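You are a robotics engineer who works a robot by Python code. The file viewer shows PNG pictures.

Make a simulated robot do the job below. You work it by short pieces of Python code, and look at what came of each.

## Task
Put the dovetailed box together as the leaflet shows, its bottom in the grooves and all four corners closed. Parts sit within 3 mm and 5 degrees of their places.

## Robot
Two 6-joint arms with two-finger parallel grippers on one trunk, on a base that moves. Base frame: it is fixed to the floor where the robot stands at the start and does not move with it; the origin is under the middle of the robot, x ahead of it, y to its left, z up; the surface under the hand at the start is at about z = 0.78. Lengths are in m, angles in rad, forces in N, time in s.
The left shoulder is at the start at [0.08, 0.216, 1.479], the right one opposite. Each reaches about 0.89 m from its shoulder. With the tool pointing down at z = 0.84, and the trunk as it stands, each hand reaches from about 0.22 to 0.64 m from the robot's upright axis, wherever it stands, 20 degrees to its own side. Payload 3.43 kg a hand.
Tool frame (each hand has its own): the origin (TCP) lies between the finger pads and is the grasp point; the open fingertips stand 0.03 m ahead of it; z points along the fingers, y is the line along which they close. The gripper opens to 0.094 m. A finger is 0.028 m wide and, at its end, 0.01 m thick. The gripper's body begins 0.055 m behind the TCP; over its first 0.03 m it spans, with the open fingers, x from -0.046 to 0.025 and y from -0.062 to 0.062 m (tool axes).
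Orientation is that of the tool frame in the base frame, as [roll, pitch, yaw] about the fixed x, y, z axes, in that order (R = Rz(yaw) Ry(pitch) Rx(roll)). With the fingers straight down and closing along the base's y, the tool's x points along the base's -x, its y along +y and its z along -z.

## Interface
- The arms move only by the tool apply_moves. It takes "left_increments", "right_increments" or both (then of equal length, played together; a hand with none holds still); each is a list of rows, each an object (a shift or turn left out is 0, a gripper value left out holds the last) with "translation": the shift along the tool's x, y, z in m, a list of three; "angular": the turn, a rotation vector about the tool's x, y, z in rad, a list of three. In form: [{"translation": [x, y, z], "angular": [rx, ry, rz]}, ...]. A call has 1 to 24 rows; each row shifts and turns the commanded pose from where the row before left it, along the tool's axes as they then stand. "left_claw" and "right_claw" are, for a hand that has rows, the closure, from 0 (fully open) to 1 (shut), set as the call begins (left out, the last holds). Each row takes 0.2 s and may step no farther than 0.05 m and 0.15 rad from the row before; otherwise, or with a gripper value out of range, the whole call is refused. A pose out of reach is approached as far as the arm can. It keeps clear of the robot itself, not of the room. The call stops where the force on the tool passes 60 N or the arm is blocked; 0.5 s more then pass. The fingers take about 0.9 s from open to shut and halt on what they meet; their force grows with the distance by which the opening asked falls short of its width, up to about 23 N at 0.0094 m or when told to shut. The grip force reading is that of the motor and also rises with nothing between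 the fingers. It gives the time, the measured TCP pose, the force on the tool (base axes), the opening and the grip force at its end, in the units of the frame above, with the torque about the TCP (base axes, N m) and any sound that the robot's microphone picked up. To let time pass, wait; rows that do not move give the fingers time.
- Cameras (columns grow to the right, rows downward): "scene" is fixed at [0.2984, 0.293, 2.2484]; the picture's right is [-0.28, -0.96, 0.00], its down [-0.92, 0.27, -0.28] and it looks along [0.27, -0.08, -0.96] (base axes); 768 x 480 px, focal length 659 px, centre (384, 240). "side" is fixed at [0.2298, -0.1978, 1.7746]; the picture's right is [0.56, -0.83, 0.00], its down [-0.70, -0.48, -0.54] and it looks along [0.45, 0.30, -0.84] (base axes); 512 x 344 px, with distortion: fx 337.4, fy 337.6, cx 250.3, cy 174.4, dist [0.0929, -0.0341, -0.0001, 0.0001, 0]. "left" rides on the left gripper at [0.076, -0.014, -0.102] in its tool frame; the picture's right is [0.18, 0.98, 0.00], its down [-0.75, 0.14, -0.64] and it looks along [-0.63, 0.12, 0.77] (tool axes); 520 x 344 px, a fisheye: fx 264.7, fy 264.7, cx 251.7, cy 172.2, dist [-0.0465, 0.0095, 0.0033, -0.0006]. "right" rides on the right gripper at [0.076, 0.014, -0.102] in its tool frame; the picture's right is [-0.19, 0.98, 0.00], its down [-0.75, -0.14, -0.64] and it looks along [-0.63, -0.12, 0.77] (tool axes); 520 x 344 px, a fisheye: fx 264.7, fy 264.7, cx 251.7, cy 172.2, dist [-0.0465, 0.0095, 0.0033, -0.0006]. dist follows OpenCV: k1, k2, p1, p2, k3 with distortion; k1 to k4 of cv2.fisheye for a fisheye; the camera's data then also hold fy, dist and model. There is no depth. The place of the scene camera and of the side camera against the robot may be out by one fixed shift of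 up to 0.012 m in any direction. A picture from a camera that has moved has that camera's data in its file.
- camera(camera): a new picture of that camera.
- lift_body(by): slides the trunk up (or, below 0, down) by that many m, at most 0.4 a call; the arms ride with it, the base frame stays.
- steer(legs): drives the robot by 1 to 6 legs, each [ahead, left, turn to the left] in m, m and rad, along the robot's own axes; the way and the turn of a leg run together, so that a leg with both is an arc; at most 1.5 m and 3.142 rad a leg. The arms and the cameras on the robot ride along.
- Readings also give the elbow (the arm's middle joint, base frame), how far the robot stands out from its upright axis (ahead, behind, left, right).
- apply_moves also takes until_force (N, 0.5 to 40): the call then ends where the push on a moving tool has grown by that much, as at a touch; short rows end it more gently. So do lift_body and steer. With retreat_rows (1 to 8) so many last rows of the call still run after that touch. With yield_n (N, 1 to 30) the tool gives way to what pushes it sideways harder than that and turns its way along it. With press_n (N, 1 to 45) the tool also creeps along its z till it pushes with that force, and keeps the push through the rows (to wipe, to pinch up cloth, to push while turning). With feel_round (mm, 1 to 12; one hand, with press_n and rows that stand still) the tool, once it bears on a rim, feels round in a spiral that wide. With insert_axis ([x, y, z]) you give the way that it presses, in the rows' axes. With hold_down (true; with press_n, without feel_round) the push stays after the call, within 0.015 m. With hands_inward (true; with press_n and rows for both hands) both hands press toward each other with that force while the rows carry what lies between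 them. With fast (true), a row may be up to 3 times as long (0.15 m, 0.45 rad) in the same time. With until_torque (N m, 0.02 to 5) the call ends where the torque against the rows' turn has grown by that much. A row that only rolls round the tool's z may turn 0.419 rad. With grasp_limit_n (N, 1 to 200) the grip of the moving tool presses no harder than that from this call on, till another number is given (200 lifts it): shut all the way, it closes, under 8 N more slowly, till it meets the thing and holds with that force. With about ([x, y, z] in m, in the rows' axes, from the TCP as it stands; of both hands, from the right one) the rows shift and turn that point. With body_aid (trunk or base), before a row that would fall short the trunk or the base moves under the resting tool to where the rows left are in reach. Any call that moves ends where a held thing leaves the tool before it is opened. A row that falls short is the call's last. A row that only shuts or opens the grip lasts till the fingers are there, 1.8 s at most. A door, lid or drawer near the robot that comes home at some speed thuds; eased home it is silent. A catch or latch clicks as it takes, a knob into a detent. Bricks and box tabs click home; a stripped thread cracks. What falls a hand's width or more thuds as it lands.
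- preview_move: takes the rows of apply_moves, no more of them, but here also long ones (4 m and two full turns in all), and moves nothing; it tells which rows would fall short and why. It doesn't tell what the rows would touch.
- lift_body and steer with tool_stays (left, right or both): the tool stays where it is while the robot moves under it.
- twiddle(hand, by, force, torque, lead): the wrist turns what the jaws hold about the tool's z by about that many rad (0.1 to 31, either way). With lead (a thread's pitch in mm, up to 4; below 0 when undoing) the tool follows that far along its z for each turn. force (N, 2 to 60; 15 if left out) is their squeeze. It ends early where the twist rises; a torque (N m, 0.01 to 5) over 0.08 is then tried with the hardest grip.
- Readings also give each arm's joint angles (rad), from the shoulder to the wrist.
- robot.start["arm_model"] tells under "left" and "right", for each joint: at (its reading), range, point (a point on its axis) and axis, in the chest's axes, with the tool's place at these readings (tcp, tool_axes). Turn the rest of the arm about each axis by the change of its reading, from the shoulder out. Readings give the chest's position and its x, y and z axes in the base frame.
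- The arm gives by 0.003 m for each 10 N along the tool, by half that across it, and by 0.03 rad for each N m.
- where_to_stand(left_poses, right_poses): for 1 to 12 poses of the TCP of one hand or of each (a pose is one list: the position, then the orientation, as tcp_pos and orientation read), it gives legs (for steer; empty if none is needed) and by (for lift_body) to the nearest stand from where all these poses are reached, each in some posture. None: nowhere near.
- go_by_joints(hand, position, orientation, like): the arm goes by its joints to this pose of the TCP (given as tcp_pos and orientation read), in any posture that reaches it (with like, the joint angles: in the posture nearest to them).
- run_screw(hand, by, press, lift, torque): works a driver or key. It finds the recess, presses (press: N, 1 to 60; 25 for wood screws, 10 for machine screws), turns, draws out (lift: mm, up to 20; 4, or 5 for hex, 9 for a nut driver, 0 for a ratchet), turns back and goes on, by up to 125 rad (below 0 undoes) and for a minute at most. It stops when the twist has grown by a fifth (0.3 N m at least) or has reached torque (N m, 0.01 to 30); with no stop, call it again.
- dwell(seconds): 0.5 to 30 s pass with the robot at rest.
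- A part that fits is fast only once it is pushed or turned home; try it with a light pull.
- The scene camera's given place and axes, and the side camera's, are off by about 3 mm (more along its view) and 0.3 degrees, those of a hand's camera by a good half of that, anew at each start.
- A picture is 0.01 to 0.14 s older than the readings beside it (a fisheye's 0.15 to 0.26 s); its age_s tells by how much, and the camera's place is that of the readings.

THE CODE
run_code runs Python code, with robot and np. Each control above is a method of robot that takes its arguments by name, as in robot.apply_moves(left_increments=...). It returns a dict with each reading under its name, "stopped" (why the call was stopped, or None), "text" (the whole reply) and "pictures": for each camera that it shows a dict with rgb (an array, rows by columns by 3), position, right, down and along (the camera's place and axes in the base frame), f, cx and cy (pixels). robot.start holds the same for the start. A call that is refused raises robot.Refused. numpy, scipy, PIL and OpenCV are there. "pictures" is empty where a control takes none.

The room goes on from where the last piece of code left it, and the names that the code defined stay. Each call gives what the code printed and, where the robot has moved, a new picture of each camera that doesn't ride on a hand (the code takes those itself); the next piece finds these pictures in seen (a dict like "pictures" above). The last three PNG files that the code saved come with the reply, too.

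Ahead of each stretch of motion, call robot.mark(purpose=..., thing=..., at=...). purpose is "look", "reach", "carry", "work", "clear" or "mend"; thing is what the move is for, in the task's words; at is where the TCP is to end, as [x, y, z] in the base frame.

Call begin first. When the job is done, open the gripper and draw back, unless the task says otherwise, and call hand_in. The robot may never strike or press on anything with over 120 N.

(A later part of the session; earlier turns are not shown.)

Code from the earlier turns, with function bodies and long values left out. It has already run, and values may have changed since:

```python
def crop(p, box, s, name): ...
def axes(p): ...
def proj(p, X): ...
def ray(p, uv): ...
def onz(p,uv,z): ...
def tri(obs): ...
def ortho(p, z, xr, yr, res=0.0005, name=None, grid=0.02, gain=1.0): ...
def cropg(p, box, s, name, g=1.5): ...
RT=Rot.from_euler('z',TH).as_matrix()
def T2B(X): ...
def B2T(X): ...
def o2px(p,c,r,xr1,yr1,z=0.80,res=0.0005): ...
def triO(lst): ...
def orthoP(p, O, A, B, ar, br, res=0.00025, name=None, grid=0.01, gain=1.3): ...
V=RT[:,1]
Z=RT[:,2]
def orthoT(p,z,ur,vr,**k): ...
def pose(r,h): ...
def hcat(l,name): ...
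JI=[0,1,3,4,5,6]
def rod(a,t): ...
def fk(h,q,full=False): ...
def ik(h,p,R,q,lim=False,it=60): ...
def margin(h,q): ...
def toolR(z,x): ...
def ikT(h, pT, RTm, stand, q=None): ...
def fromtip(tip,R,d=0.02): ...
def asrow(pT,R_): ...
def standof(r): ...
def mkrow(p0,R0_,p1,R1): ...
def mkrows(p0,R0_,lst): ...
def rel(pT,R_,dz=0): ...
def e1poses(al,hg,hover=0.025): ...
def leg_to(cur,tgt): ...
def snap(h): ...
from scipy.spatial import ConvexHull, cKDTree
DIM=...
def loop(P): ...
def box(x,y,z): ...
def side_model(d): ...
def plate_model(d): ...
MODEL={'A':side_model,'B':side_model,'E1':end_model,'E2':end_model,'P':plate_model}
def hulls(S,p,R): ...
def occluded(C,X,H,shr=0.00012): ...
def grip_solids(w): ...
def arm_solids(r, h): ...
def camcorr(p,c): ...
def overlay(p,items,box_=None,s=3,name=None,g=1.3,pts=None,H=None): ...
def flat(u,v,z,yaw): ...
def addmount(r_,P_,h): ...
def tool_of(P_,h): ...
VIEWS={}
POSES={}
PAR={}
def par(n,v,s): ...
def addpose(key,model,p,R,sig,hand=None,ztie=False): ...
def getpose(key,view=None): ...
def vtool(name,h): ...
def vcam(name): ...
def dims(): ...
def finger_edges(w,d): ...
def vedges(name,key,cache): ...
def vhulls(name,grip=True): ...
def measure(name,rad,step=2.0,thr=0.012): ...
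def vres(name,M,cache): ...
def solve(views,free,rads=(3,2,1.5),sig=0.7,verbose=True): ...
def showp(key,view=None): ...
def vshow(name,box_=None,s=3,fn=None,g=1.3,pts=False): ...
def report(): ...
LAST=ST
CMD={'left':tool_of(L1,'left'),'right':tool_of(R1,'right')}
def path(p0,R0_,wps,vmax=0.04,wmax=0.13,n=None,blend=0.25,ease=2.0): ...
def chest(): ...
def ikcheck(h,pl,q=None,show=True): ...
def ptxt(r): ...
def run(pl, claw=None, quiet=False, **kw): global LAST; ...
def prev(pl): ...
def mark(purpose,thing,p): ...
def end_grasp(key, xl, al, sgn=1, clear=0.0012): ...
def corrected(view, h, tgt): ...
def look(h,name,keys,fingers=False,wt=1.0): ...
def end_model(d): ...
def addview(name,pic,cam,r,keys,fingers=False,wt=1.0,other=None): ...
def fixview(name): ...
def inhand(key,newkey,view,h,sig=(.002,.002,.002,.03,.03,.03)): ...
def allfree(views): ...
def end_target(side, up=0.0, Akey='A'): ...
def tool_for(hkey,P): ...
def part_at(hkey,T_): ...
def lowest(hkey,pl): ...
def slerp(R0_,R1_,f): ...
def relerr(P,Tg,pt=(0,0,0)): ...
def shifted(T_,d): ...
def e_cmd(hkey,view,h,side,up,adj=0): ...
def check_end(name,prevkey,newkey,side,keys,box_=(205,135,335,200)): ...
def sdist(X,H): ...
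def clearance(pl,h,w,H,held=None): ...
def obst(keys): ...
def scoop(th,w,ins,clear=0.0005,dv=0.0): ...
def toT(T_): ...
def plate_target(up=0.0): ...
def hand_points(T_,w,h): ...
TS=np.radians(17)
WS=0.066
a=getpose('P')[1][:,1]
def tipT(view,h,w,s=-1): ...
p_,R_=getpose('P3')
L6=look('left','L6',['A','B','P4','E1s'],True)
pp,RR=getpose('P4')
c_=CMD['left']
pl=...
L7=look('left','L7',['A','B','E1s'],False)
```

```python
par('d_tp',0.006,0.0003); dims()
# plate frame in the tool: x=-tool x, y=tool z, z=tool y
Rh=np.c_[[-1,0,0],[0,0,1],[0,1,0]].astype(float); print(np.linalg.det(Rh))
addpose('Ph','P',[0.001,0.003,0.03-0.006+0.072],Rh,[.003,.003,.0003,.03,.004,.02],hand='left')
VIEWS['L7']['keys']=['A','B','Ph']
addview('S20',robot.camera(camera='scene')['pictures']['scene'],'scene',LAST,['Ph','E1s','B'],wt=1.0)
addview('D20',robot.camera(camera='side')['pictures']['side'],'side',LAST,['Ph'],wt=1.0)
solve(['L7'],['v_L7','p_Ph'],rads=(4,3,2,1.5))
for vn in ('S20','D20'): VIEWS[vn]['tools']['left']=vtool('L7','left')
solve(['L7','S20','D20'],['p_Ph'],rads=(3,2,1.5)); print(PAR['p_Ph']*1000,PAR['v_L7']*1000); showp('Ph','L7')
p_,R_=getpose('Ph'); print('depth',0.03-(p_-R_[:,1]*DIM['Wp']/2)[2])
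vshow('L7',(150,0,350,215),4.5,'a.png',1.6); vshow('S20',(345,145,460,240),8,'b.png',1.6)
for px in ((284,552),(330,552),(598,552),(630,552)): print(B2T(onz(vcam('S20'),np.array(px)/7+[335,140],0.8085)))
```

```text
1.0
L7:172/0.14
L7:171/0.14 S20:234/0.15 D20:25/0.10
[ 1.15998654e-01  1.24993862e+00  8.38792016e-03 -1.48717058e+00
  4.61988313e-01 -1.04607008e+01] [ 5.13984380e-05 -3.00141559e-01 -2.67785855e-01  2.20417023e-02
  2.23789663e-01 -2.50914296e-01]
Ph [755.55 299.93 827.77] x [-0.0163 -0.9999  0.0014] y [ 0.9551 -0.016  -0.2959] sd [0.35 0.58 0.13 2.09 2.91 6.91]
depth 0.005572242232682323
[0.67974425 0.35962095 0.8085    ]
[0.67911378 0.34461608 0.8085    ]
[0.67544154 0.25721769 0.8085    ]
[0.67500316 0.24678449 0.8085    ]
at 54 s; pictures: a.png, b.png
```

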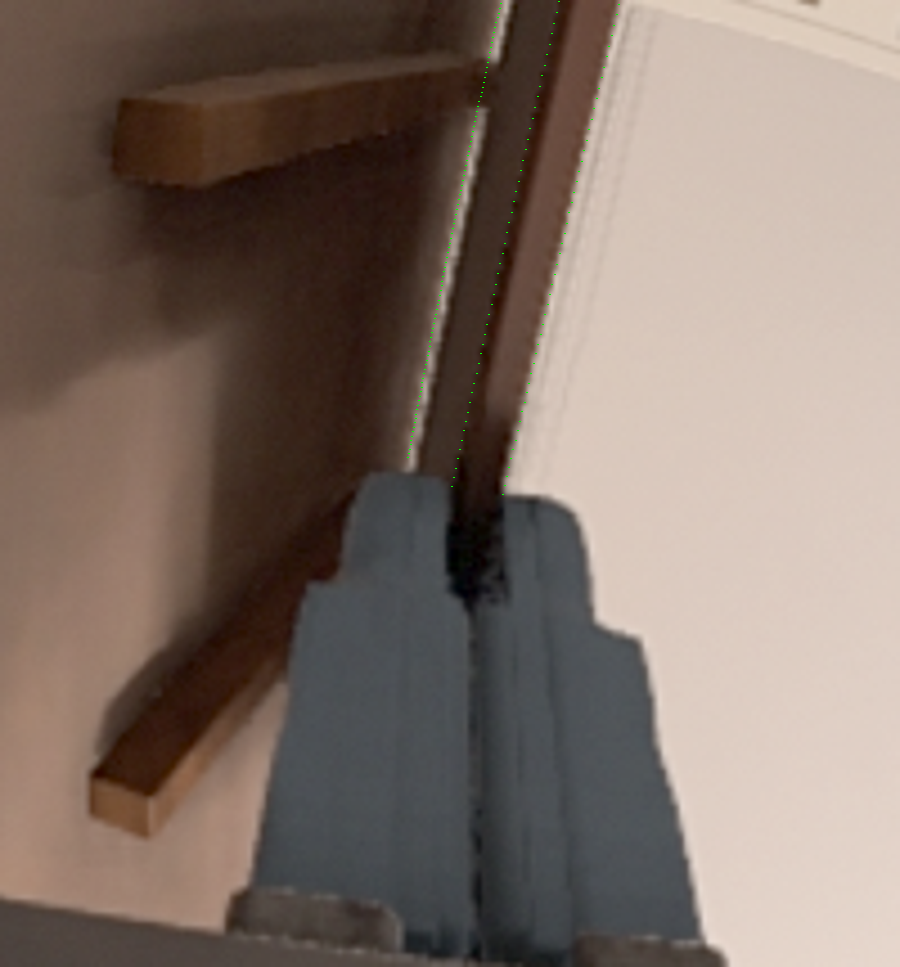

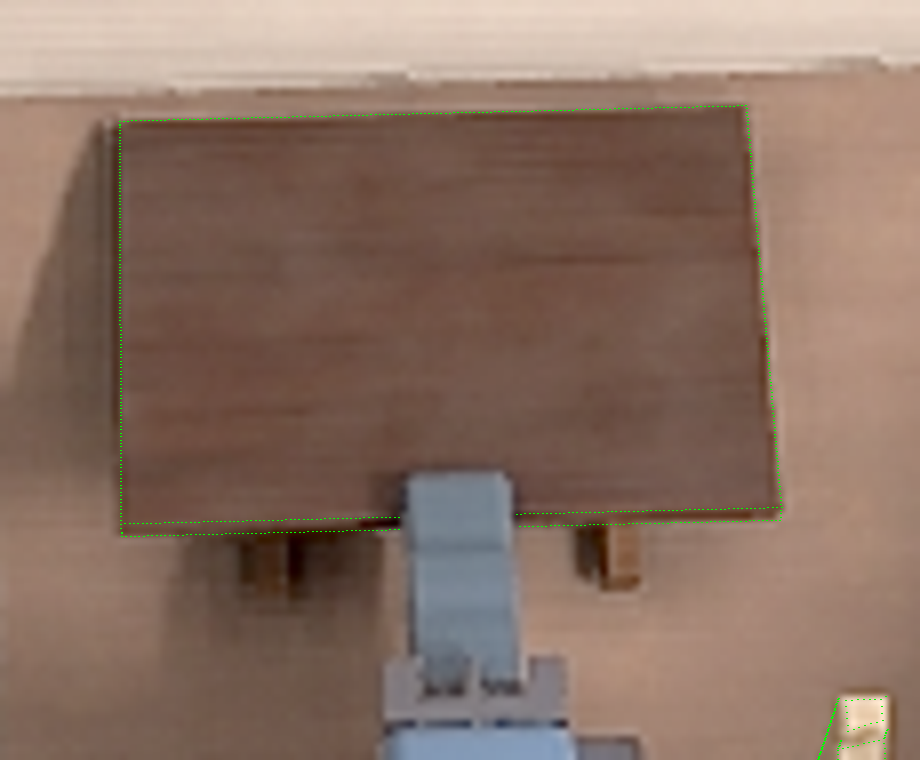

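```python
Pp,PR=getpose('Ph','L7'); FOOT=np.array([0,DIM['Wp']/2,-DIM['tp']]); f0=B2T(Pp+PR@FOOT); ph0=np.arcsin(-PR[2,1]); print(f0,np.degrees(ph0))
ax_=PR[:,0].copy(); ax_[2]=0; ax_/=np.linalg.norm(ax_); fw_=np.cross(Z,ax_)
def plate_pose(ph,uf,zf):
    R=np.c_[ax_,fw_*np.cos(ph)-Z*np.sin(ph),fw_*np.sin(ph)+Z*np.cos(ph)]
    return T2B([uf,f0[1],zf])-R@FOOT,R
n=16; k=np.arange(n)+.5; vel=np.minimum(1,np.minimum(k,n-k)/3); s=np.cumsum(vel)/vel.sum()
pl=[]
for si in s:
    ph=ph0+(np.radians(78)-ph0)*si; uf=f0[0]+(0.745-f0[0])*si
    zf=0.8090-max(uf-0.799,0)*np.tan(ph)-0.0012*max(0,si-0.8)/0.2
    pl.append(corrected('L7','left',tool_for('Ph',plate_pose(ph,uf,zf))))
print(np.round(B2T([x[0] for x in [CMD['left']]+pl[:3]+pl[-1:]]),4))
ikcheck('left',pl); print(clearance(pl,'left',0.006,obst(['E1s','A']))); 
t_=robot.preview_move(left_increments=mkrows(*CMD['left'],pl))['text']; print(t_)
if 'every row' in t_:
    mark('carry','bottom of the box',pl[-1][0])
    r=run({'left':pl})
    addpose('Ph2','P',*getpose('Ph'),[.001,.002,.0003,.04,.004,.02],hand='left')
    L8=look('left','L8',['A','B','E1s','Ph2'],False)
    solve(['L8'],['v_L8','p_Ph2'],rads=(4,3,2,1.5)); print(PAR['p_Ph2']*1000,PAR['v_L8']*1000)
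    p_,R_=getpose('Ph2','L8'); print('foot',B2T(p_+R_@FOOT))
    cropg(L8,(0,0,520,344),2.6,'l.png',1.5); vshow('L8',(150,0,350,215),4.5,'a.png',1.6)
```

```text
[0.82332664 0.29878127 0.80048856] 17.210243260184512
[[0.6629 0.2998 0.8552]
 [0.6626 0.2997 0.8583]
 [0.662  0.2996 0.8649]
 [0.6615 0.2996 0.8762]
 [0.7136 0.2976 0.9764]]
left n 16 margin 0.55 at(row,joint)(15, 5) err 0.0000 maxdq 0.36 q [-0.38  0.54  1.11 -0.09 -1.46 -1.2 ]
[21 30 44 44 44 45 45 45 45 45 55 64 65 70 74 75]
every row is in reach
left meas-cmd mm [-1.1 -0.4 -0.1] mrad [ 0.1  2.  -0.5]
t 57.2 stopped None
 l T[712.5 297.2 976.3] F[-0.3  0.1 -1.2] M[-0.05  0.03  0.02] w0.0053 g23.3
 r T[719.6 -22.1 829.7] F[-1.  -0.6  2.7] M[-0.07  0.11 -0.07] w0.0893 g23.1
  left joints allow a turn about the tool's z of: [1.745, -4.189]
L8 cam-tool minus cmd [ 1.5  0.3 -0.9] [3.1 1.9 0.7]  in tool vs reading [0.8 2.4 1.3]
L8:722/0.14
[ 7.22452031e-03 -1.04576067e+00  4.08971759e-01  8.46717135e+00
  1.49486554e+00  1.97069671e+00] [ 0.34664972  0.45486942  0.57054067 -1.65102403  0.45843452  0.61630717]
foot [0.74780744 0.29998688 0.8097155 ]
at 57 s; pictures: scene, side, l.png, a.png
```

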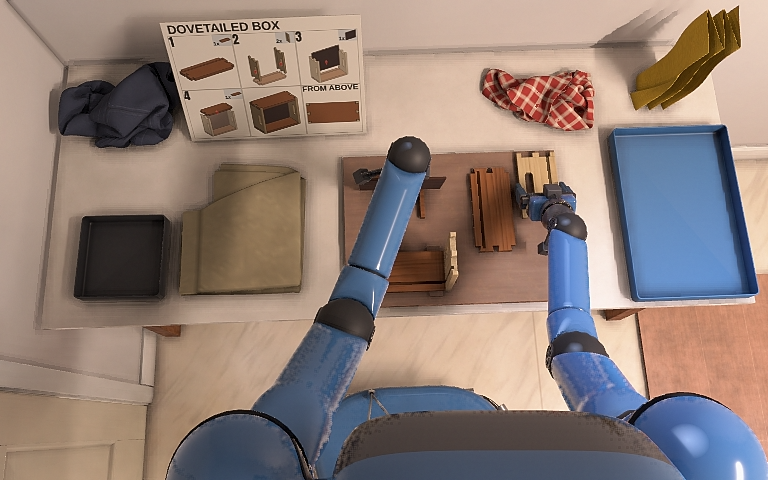

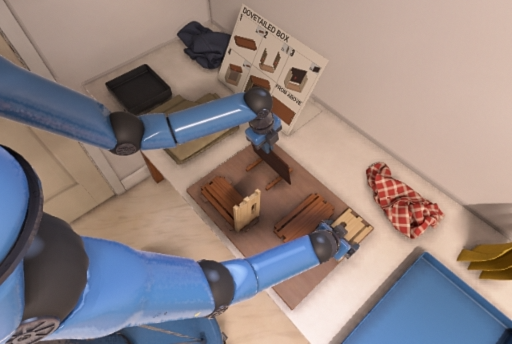

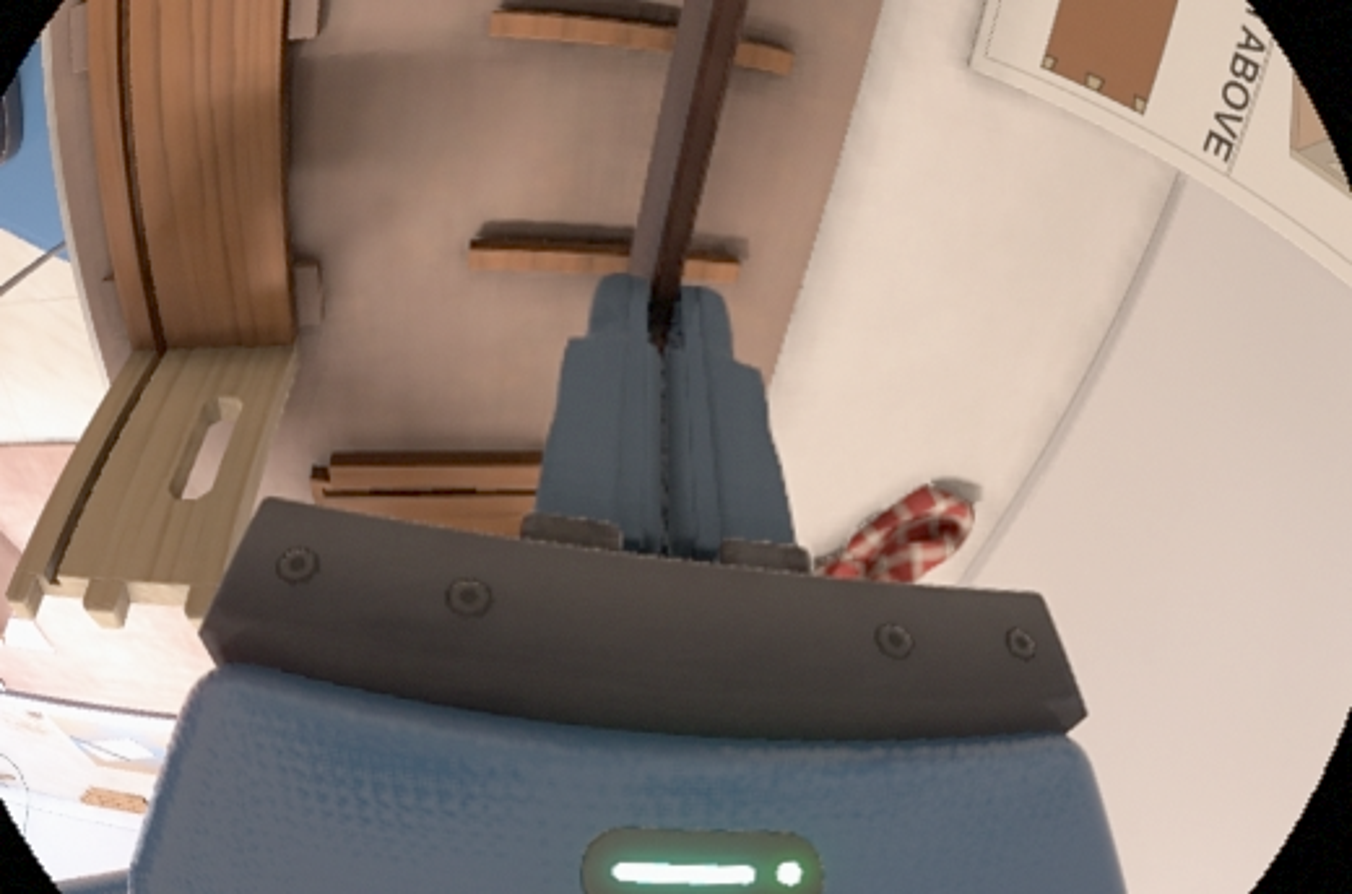

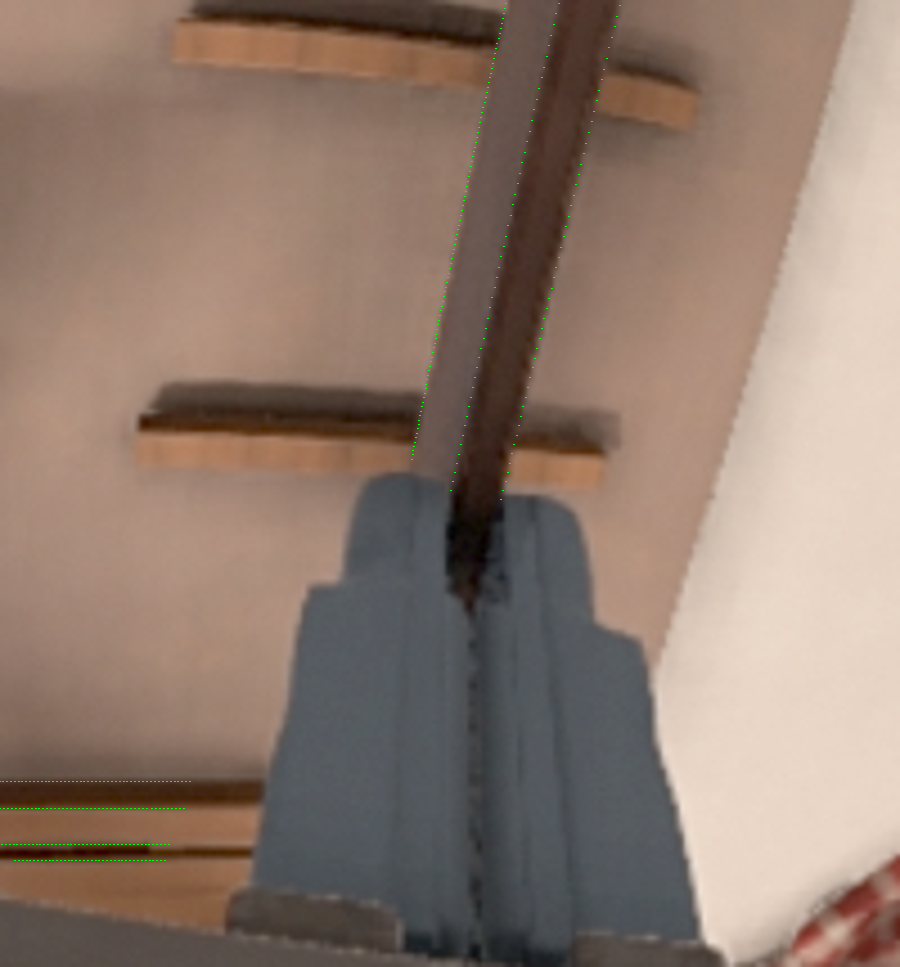

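```python
c_=CMD['left']; zt=c_[1][:,2]
r=run({'left':[shifted(c_,zt*d) for d in (0.001,0.002,0.003,0.004)]},until_force=2)
if r['stopped'] or r['left_force'][2]>-0.2:
    c_=CMD['left']
    mark('reach','bottom of the box',c_[0]+zt*0.013)
    r=run({'left':[c_]},claw={'left':1-0.0105/0.094})
    r=run({'left':[shifted(c_,zt*d) for d in (0.003,0.008,0.012,0.013)]},until_force=4)
    r=run({'left':[CMD['left']]},claw={'left':1.0})
    p_,R_=getpose('Ph'); addpose('Ph3','P',p_-np.array([0,0,0.013]),R_,[.002,.003,.0003,.04,.004,.02],hand='left')
    L9=look('left','L9',['A','B','E1s','Ph3'],False)
    solve(['L9'],['v_L9','p_Ph3'],rads=(4,3,2,1.5)); print(PAR['p_Ph3']*1000,PAR['v_L9']*1000)
    p_,R_=getpose('Ph3','L9'); print('foot',B2T(p_+R_@FOOT))
    vshow('L9',(150,0,350,215),4.5,'a.png',1.6)
```

```text
left meas-cmd mm [-1.5 -0.4  3.7] mrad [ 0.1  0.  -0.5]
t 58.2 stopped stopped in row 3 (left hand): the force on the tool changed by as much as was asked; the commanded pose now lies on the row's line, as far along as the tool got
 l T[712.9 297.3 976.2] F[-0.4  0.2 -1.6] M[ 0.   -0.01  0.01] w0.0053 g22.6
 r T[719.5 -22.2 829.7] F[-0.6 -1.4  2.3] M[ 0.09 -0.02 -0.06] w0.0893 g23.2
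  left joints allow a turn about the tool's z of: [1.745, -4.189]
  stopped in row 3 (left hand): the force on the tool changed by as much as was asked; the commanded pose now lies on the row's line, as far along as the tool got
left meas-cmd mm [ 0.9 -0.6 -1.5] mrad [ 0.1  8.  -0.9]
t 59.0 stopped None
 l T[713.7 296.6 974.7] F[ 0.6 -0.8 -0.6] M[ 0.01 -0.04 -0.01] w0.0105 g0.2
 r T[719.5 -22.2 829.7] F[-0.1 -0.1  0.7] M[-0.02 -0.01 -0.03] w0.0893 g22.9
  left_mean force: [-0.11, -0.44, -0.07]
  right_mean force: [0.0, -0.18, 1.47]
  left joints allow a turn about the tool's z of: [1.745, -4.189]
left meas-cmd mm [ 0.6  1.4 -1. ] mrad [ 0.1  8.  -0.9]
t 60.1 stopped None
 l T[716.2 298.8 962.5] F[-0.   0.1 -0.5] M[ 0.03 -0.    0.01] w0.0105 g0.4
 r T[719.5 -22.2 829.7] F[-0.5  0.5  2.3] M[ 0.08 -0.01  0.05] w0.0893 g23.2
  left joints allow a turn about the tool's z of: [1.745, -4.189]
left meas-cmd mm [-0.6 -0.7 -0.4] mrad [ 1. -2.  2.]
t 60.8 stopped None
 l T[715.  296.6 963.1] F[0.3 0.9 0.7] M[-0.01 -0.07  0.02] w0.0053 g23.0
 r T[719.5 -22.2 829.7] F[-0.4 -0.7  1.1] M[0.   0.04 0.08] w0.0893 g22.9
  left_mean force: [-0.18, 0.44, 0.33]
  right_mean force: [-0.25, -0.13, 1.22]
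  left joints allow a turn about the tool's z of: [1.745, -4.189]
L9 cam-tool minus cmd [2.4 0.5 0.5] [ 1.9 -1.8  1.6]  in tool vs reading [ 1.2  3.1 -0.2]
L9:673/0.13
[ 0.01597407 -1.01756136  0.26593283  7.57332659  1.2546696   0.5906215 ] [ 0.44566439 -0.00619053  0.3907559  -0.21881666  1.23084338  0.48292309]
foot [0.74747562 0.29969242 0.810171  ]
at 61 s; pictures: scene, side, a.png
```

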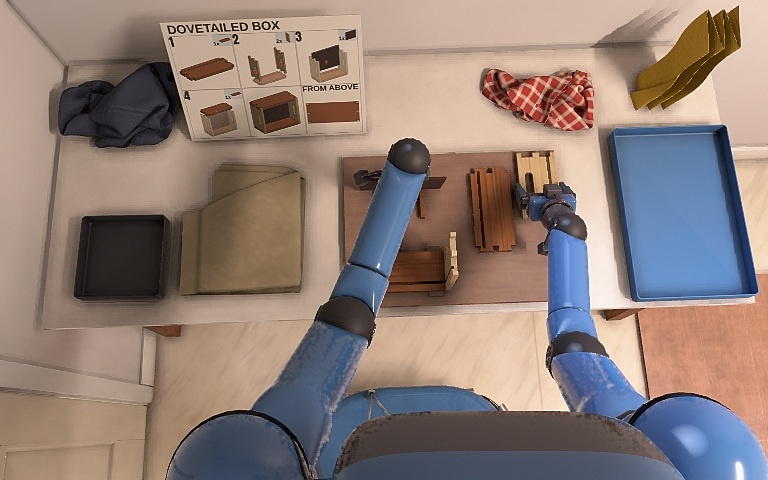

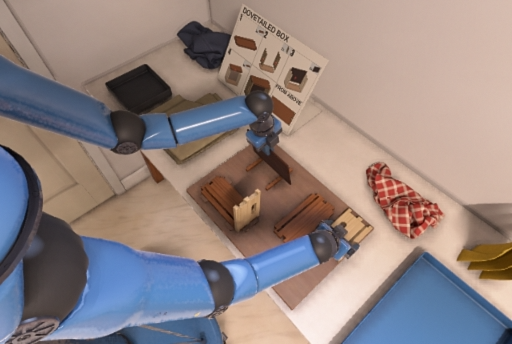

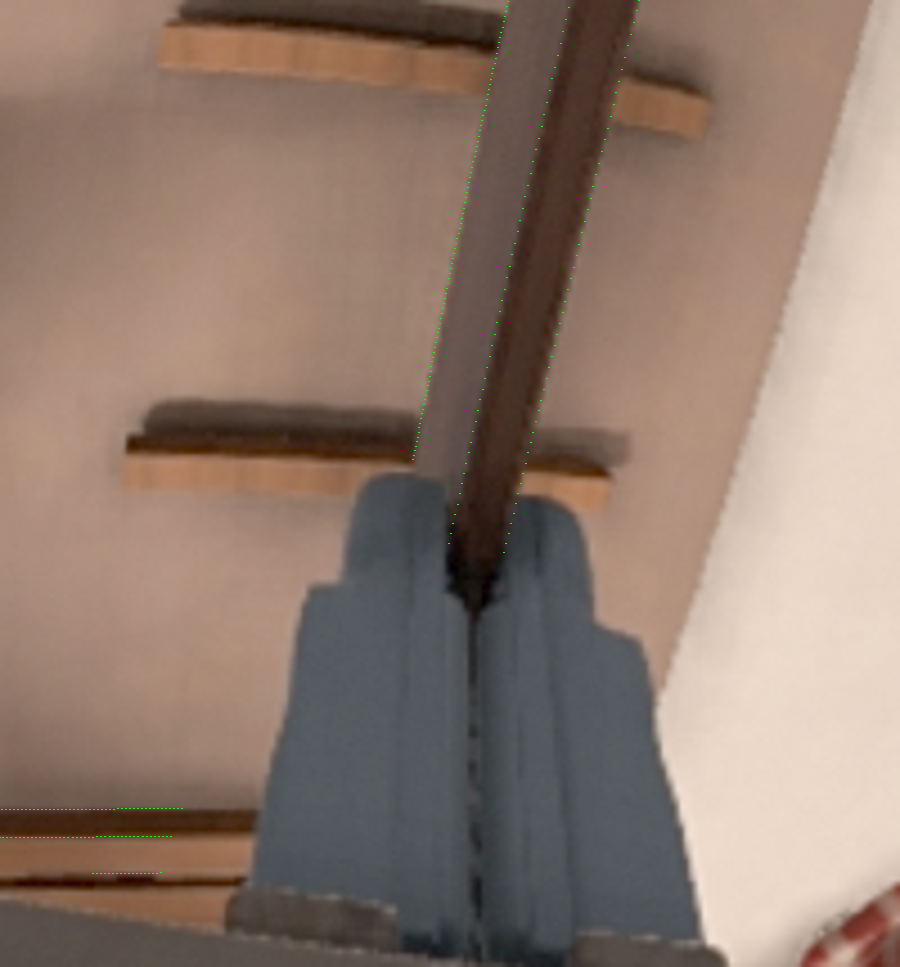

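```python
Rdn=RT@toolR([0,0,-1],[0,1,0])
cl0=CMD['left']; Lw=(T2B([0.69,0.56,1.02]),slerp(cl0[1],Rdn,0.7))
pll=path(*cl0,[(cl0[0]+Z*0.035+V*0.01,cl0[1]),Lw],vmax=0.04,blend=1.0,ease=2)
c0=CMD['right']; P0=part_at('E2h',c0); P1=end_target(-1,0.019)
wp=[(P0[0]+Z*0.035,P0[1]),(T2B([0.73,0.06,0.93]),slerp(P0[1],P1[1],0.35)),(T2B([0.70,0.25,0.97]),slerp(P0[1],P1[1],0.7)),(T2B([0.60,0.375,0.945]),slerp(P0[1],P1[1],0.97)),(P1[0]+Z*0.012,P1[1]),P1]
plp=path(*P0,wp,vmax=0.035,wmax=0.12,blend=1.5,ease=2.5); plr=[tool_for('E2h',x) for x in plp]
ikcheck('left',pll); ikcheck('right',plr)
print(clearance(plr,'right',0.09,obst(['E1s']),'E2h')); print(lowest('E2h',plr).T[2])
print(clearance([tool_for('E2h',end_target(-1))],'right',0.09,obst(['E1s'])))
def armpts(h,T_,q):
    c,Rc=chest(); q,e=ik(h,Rc.T@(T_[0]-c),Rc.T@T_[1],q); P=fk(h,q,True)[2]@Rc.T+c
    return np.r_[np.linspace(P[1],P[2],6),np.linspace(P[2],P[4],8)],q
def heldpts(k,T_):
    p,R=part_at(k,T_); E=MODEL[POSES[k]['model']](DIM)[0]; return np.concatenate([E[:,0]+(E[:,1]-E[:,0])*f for f in np.linspace(0,1,7)])@R.T+p
def between(pll,plr,kl=None,kr=None,wl=0.006,wr=0.09):
    n=max(len(pll),len(plr)); ql=np.array(LAST['left_joint angles'])[JI]; qr=np.array(LAST['right_joint angles'])[JI]; out=[]
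    for i in range(n):
        a=pll[min(i,len(pll)-1)]; b=plr[min(i,len(plr)-1)]
        A1,ql=armpts('left',a,ql); B1,qr=armpts('right',b,qr)
        A0=np.r_[hand_points(a,wl,'left'),heldpts(kl,a) if kl else np.zeros((0,3))]; B0=np.r_[hand_points(b,wr,'right'),heldpts(kr,b) if kr else np.zeros((0,3))]
        d=lambda X,Y: cKDTree(X).query(Y)[0].min()
        out.append(min(d(A0,B0),d(A1,B0)-0.055,d(A0,B1)-0.055,d(A1,B1)-0.11))
    return np.round(np.array(out)*1000).astype(int)
print(between(pll,plr,'Ph3','E2h')); print(lowest('Ph3',pll).T)
n=max(len(pll),len(plr)); prev({'left':pll+[pll[-1]]*(n-len(pll)),'right':plr})
```

```text
left n 10 margin 0.21 at(row,joint)(9, 5) err 0.0000 maxdq 0.09 q [ 0.12  0.46  1.4   0.   -1.79 -1.69]
right n 23 margin 0.43 at(row,joint)(13, 5) err 0.0000 maxdq 0.15 q [-0.36  0.17  1.31  0.83 -1.24  1.75]
[128 126 121 116 117 106  89  76  81  61  52  36  45  41  35  32  46  50
  57  51  41  34  31]
[802 819 834 841 847 853 859 866 869 871 872 874 877 880 880 877 872 868
 864 854 836 822 815]
[20]
[171 185 206 226 248 272 293 313 318 299 271 243 217 193 170 150 131 113
  99  94 103 111 112]
[[744 743 737 734 727 720 713 705 700 698]
 [209 224 256 473 509 545 581 617 644 653]
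 [819 836 844 850 853 855 858 861 863 863]]
every row is in reach
at 61 s; pictures: scene, side
```

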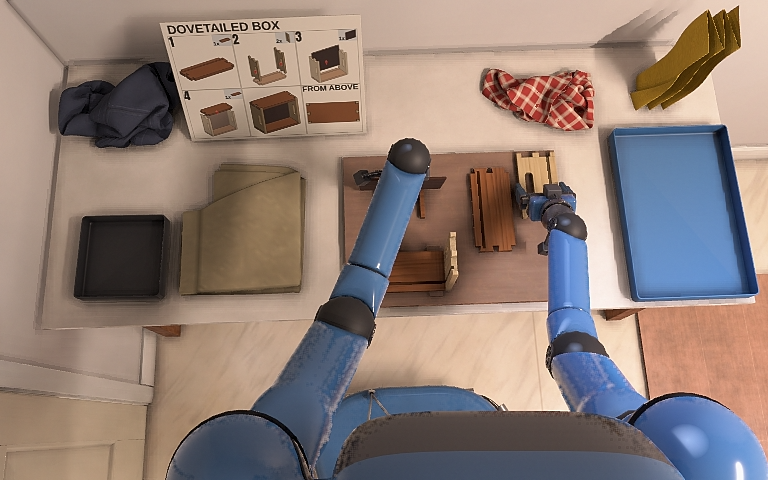

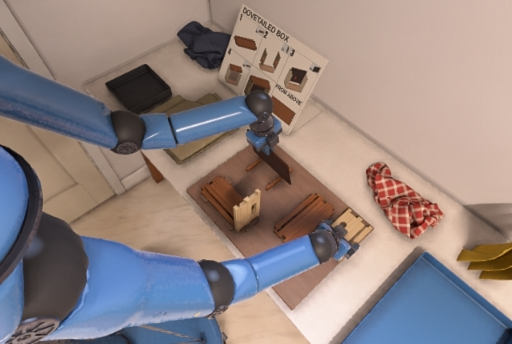

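```python
mark('carry','second end of the box',tool_for('E2h',end_target(-1))[0])
r=run({'left':pll,'right':plr})
check_end('R18','E2h','E2h2',-1,['A','E1s'],(180,135,330,225))
cropg(VIEWS['R18']['pic'],(0,0,520,344),2.6,'r.png',1.3)
```

```text
left meas-cmd mm [ 11.9 -99.4 -10.2] mrad [ -1.7 -49.1  -7.5]
right meas-cmd mm [ 158.6 -333.     2.5] mrad [-947.2 -930.1  936.4]
t 62.8 stopped stopped in row 8 (right hand): the held thing left the tool; the commanded pose is now the measured one
 l T[ 701.9  460.6 1009.8] F[-0.4 -0.9 -1.4] M[ 0.02 -0.    0.  ] w0.0053 g23.2
 r T[713.1  31.1 927.7] F[0.1 0.1 0.1] M[0.01 0.   0.04] w0.0261 g0.1
  left joints allow a turn about the tool's z of: [1.396, -4.363]
  right joints allow a turn about the tool's z of: [2.793, -3.142]
  stopped in row 8 (right hand): the held thing left the tool; the commanded pose is now the measured one
R18 cam-tool minus cmd [-0.2 -1.  -0.8] [-0.6 -1.8  2.9]  in tool vs reading [ 0.1 -1.2  0.6]
R18:171/0.62
[-0.  0. -0.  0.  0.  0.] [ 1.73  0.16 -1.01  5.54  5.2   0.35]
offset (u,v,z) mm [ 255.69 -377.94   71.83] rot mrad [-939.9 -931.3  935. ]
at 63 s; pictures: scene, side, b.png, a.png, r.png
```

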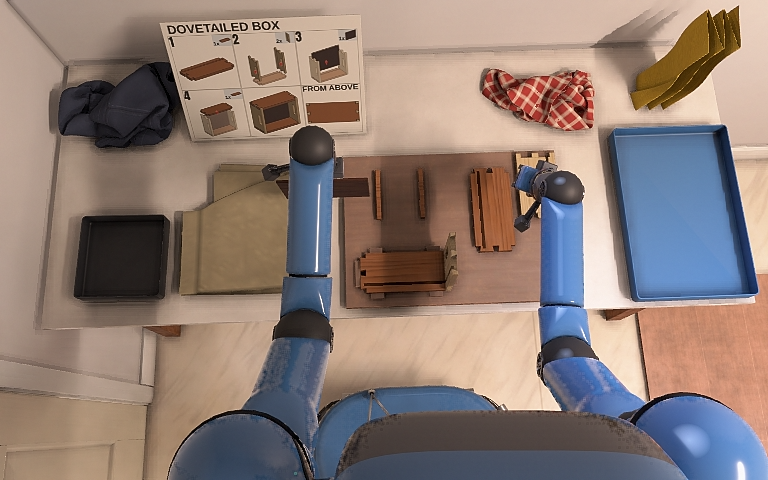

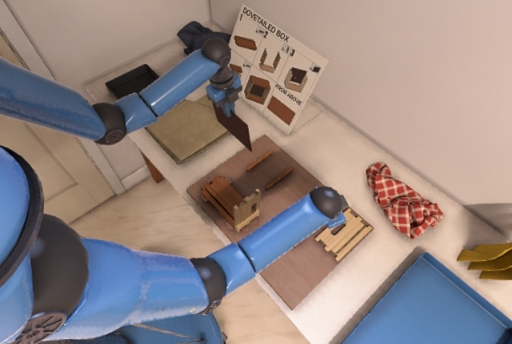

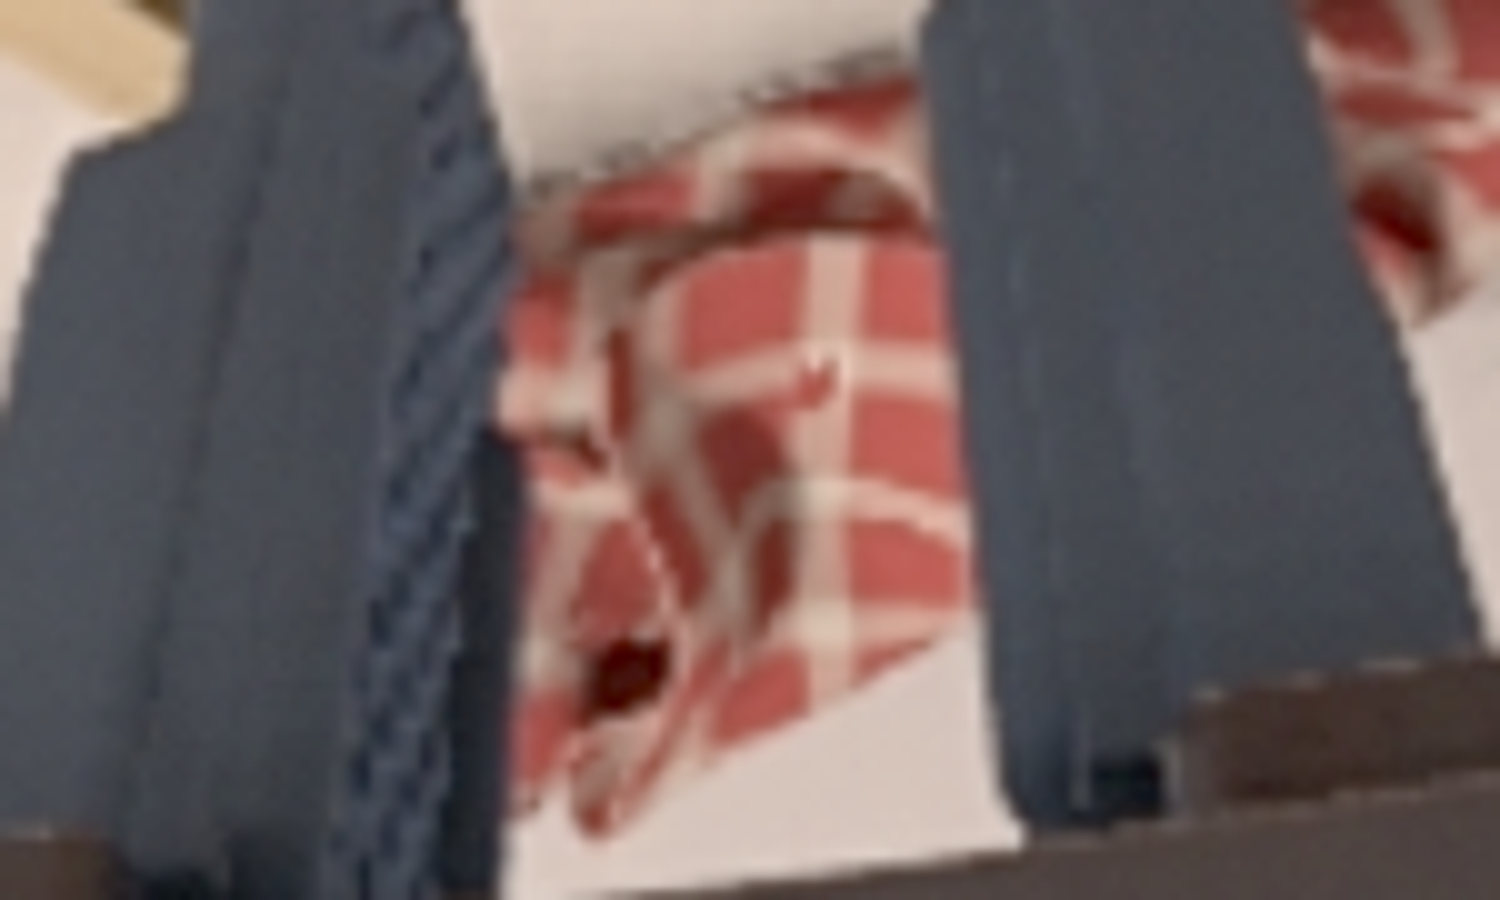

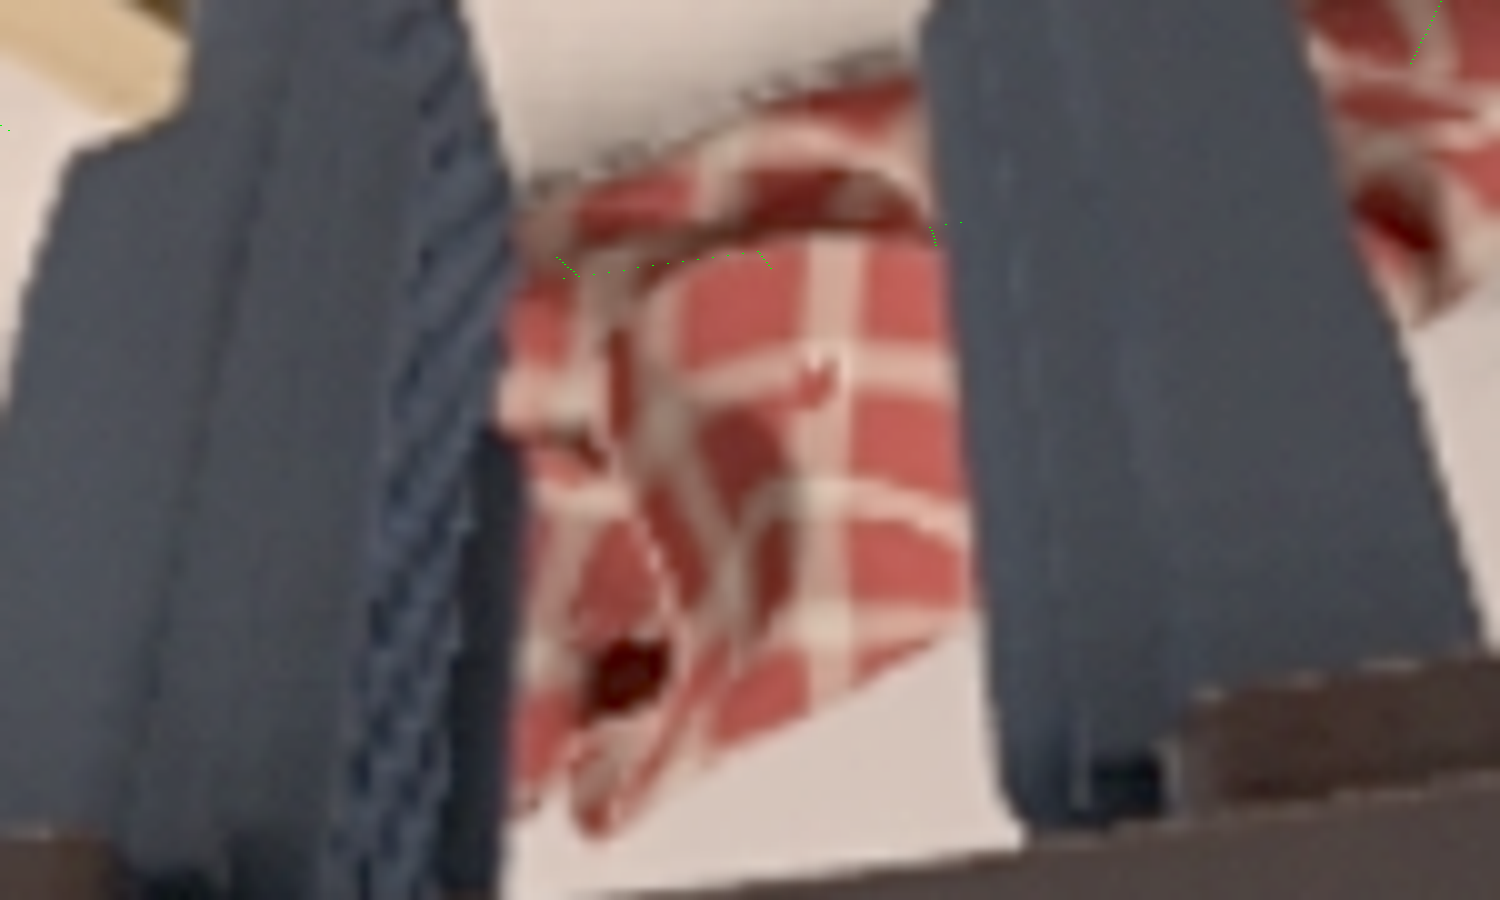

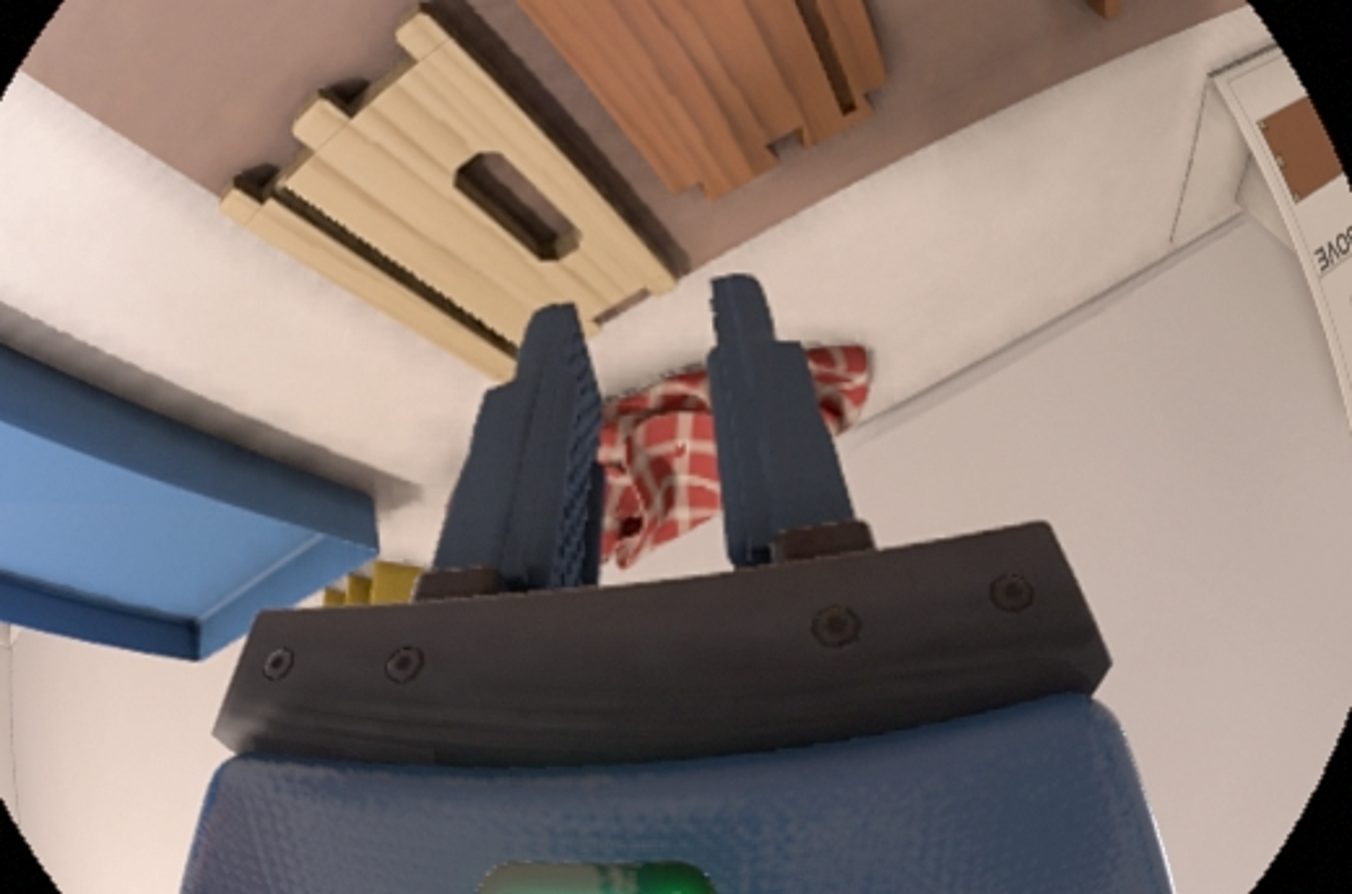

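```python
print(r['text'][-400:])
p_,R_=getpose('E2'); addpose('E2b','E2',p_,R_,[.01,.01,1e-5,1e-5,1e-5,.05])
VIEWS['R18']['keys']=['B','E2b']; VIEWS['R18']['fingers']=True
addview('S21',seen['scene'],'scene',LAST,['B','E2b','A','E1s']); addview('D21',seen['side'],'side',LAST,['E2b'])
solve(['R18'],['v_R18','p_E2b'],rads=(10,8,6,4,3,2,1.5)); showp('E2'); showp('E2b'); print(PAR['v_R18']*1000)
vshow('R18',(60,0,380,170),4,'a.png')
cropg(VIEWS['R17']['pic'],(90,20,400,200),4.2,'b.png',1.6); cropg(VIEWS['R4']['pic'],(90,20,400,200),4.2,'c.png',1.6)
```

```text
n about the tool's z of: [2.793, -3.142]
trunk travel left (down, up): [-0.81, 0.03]
robot x, y, heading: [0.1556, 0.2516, -0.249]
stands out: [0.654, 0.39, 0.365, 0.377]
chest position: [0.1564, 0.2511, 1.4783]
chest axes: [[0.97, -0.243, -0.0004], [0.243, 0.97, 0.0015], [0.0001, -0.0016, 1.0]]
stopped in row 8 (right hand): the held thing left the tool; the commanded pose is now the measured one
R18:496/0.11
E2 [747.32 -21.02 808.46] x [ 1.     -0.0026  0.    ] y [0.0026 1.     0.    ] sd [0.28 0.29 0.   0.   0.   1.72]
E2b [746.82 -20.28 808.46] x [ 1.     -0.0074  0.    ] y [0.0074 1.     0.    ] sd [0.31 0.21 0.   0.   0.   2.52]
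[ 0.08360494  0.54093707 -0.34323857 -0.83466189  0.27097941  0.14606721]
at 63 s; pictures: a.png, b.png, c.png
```

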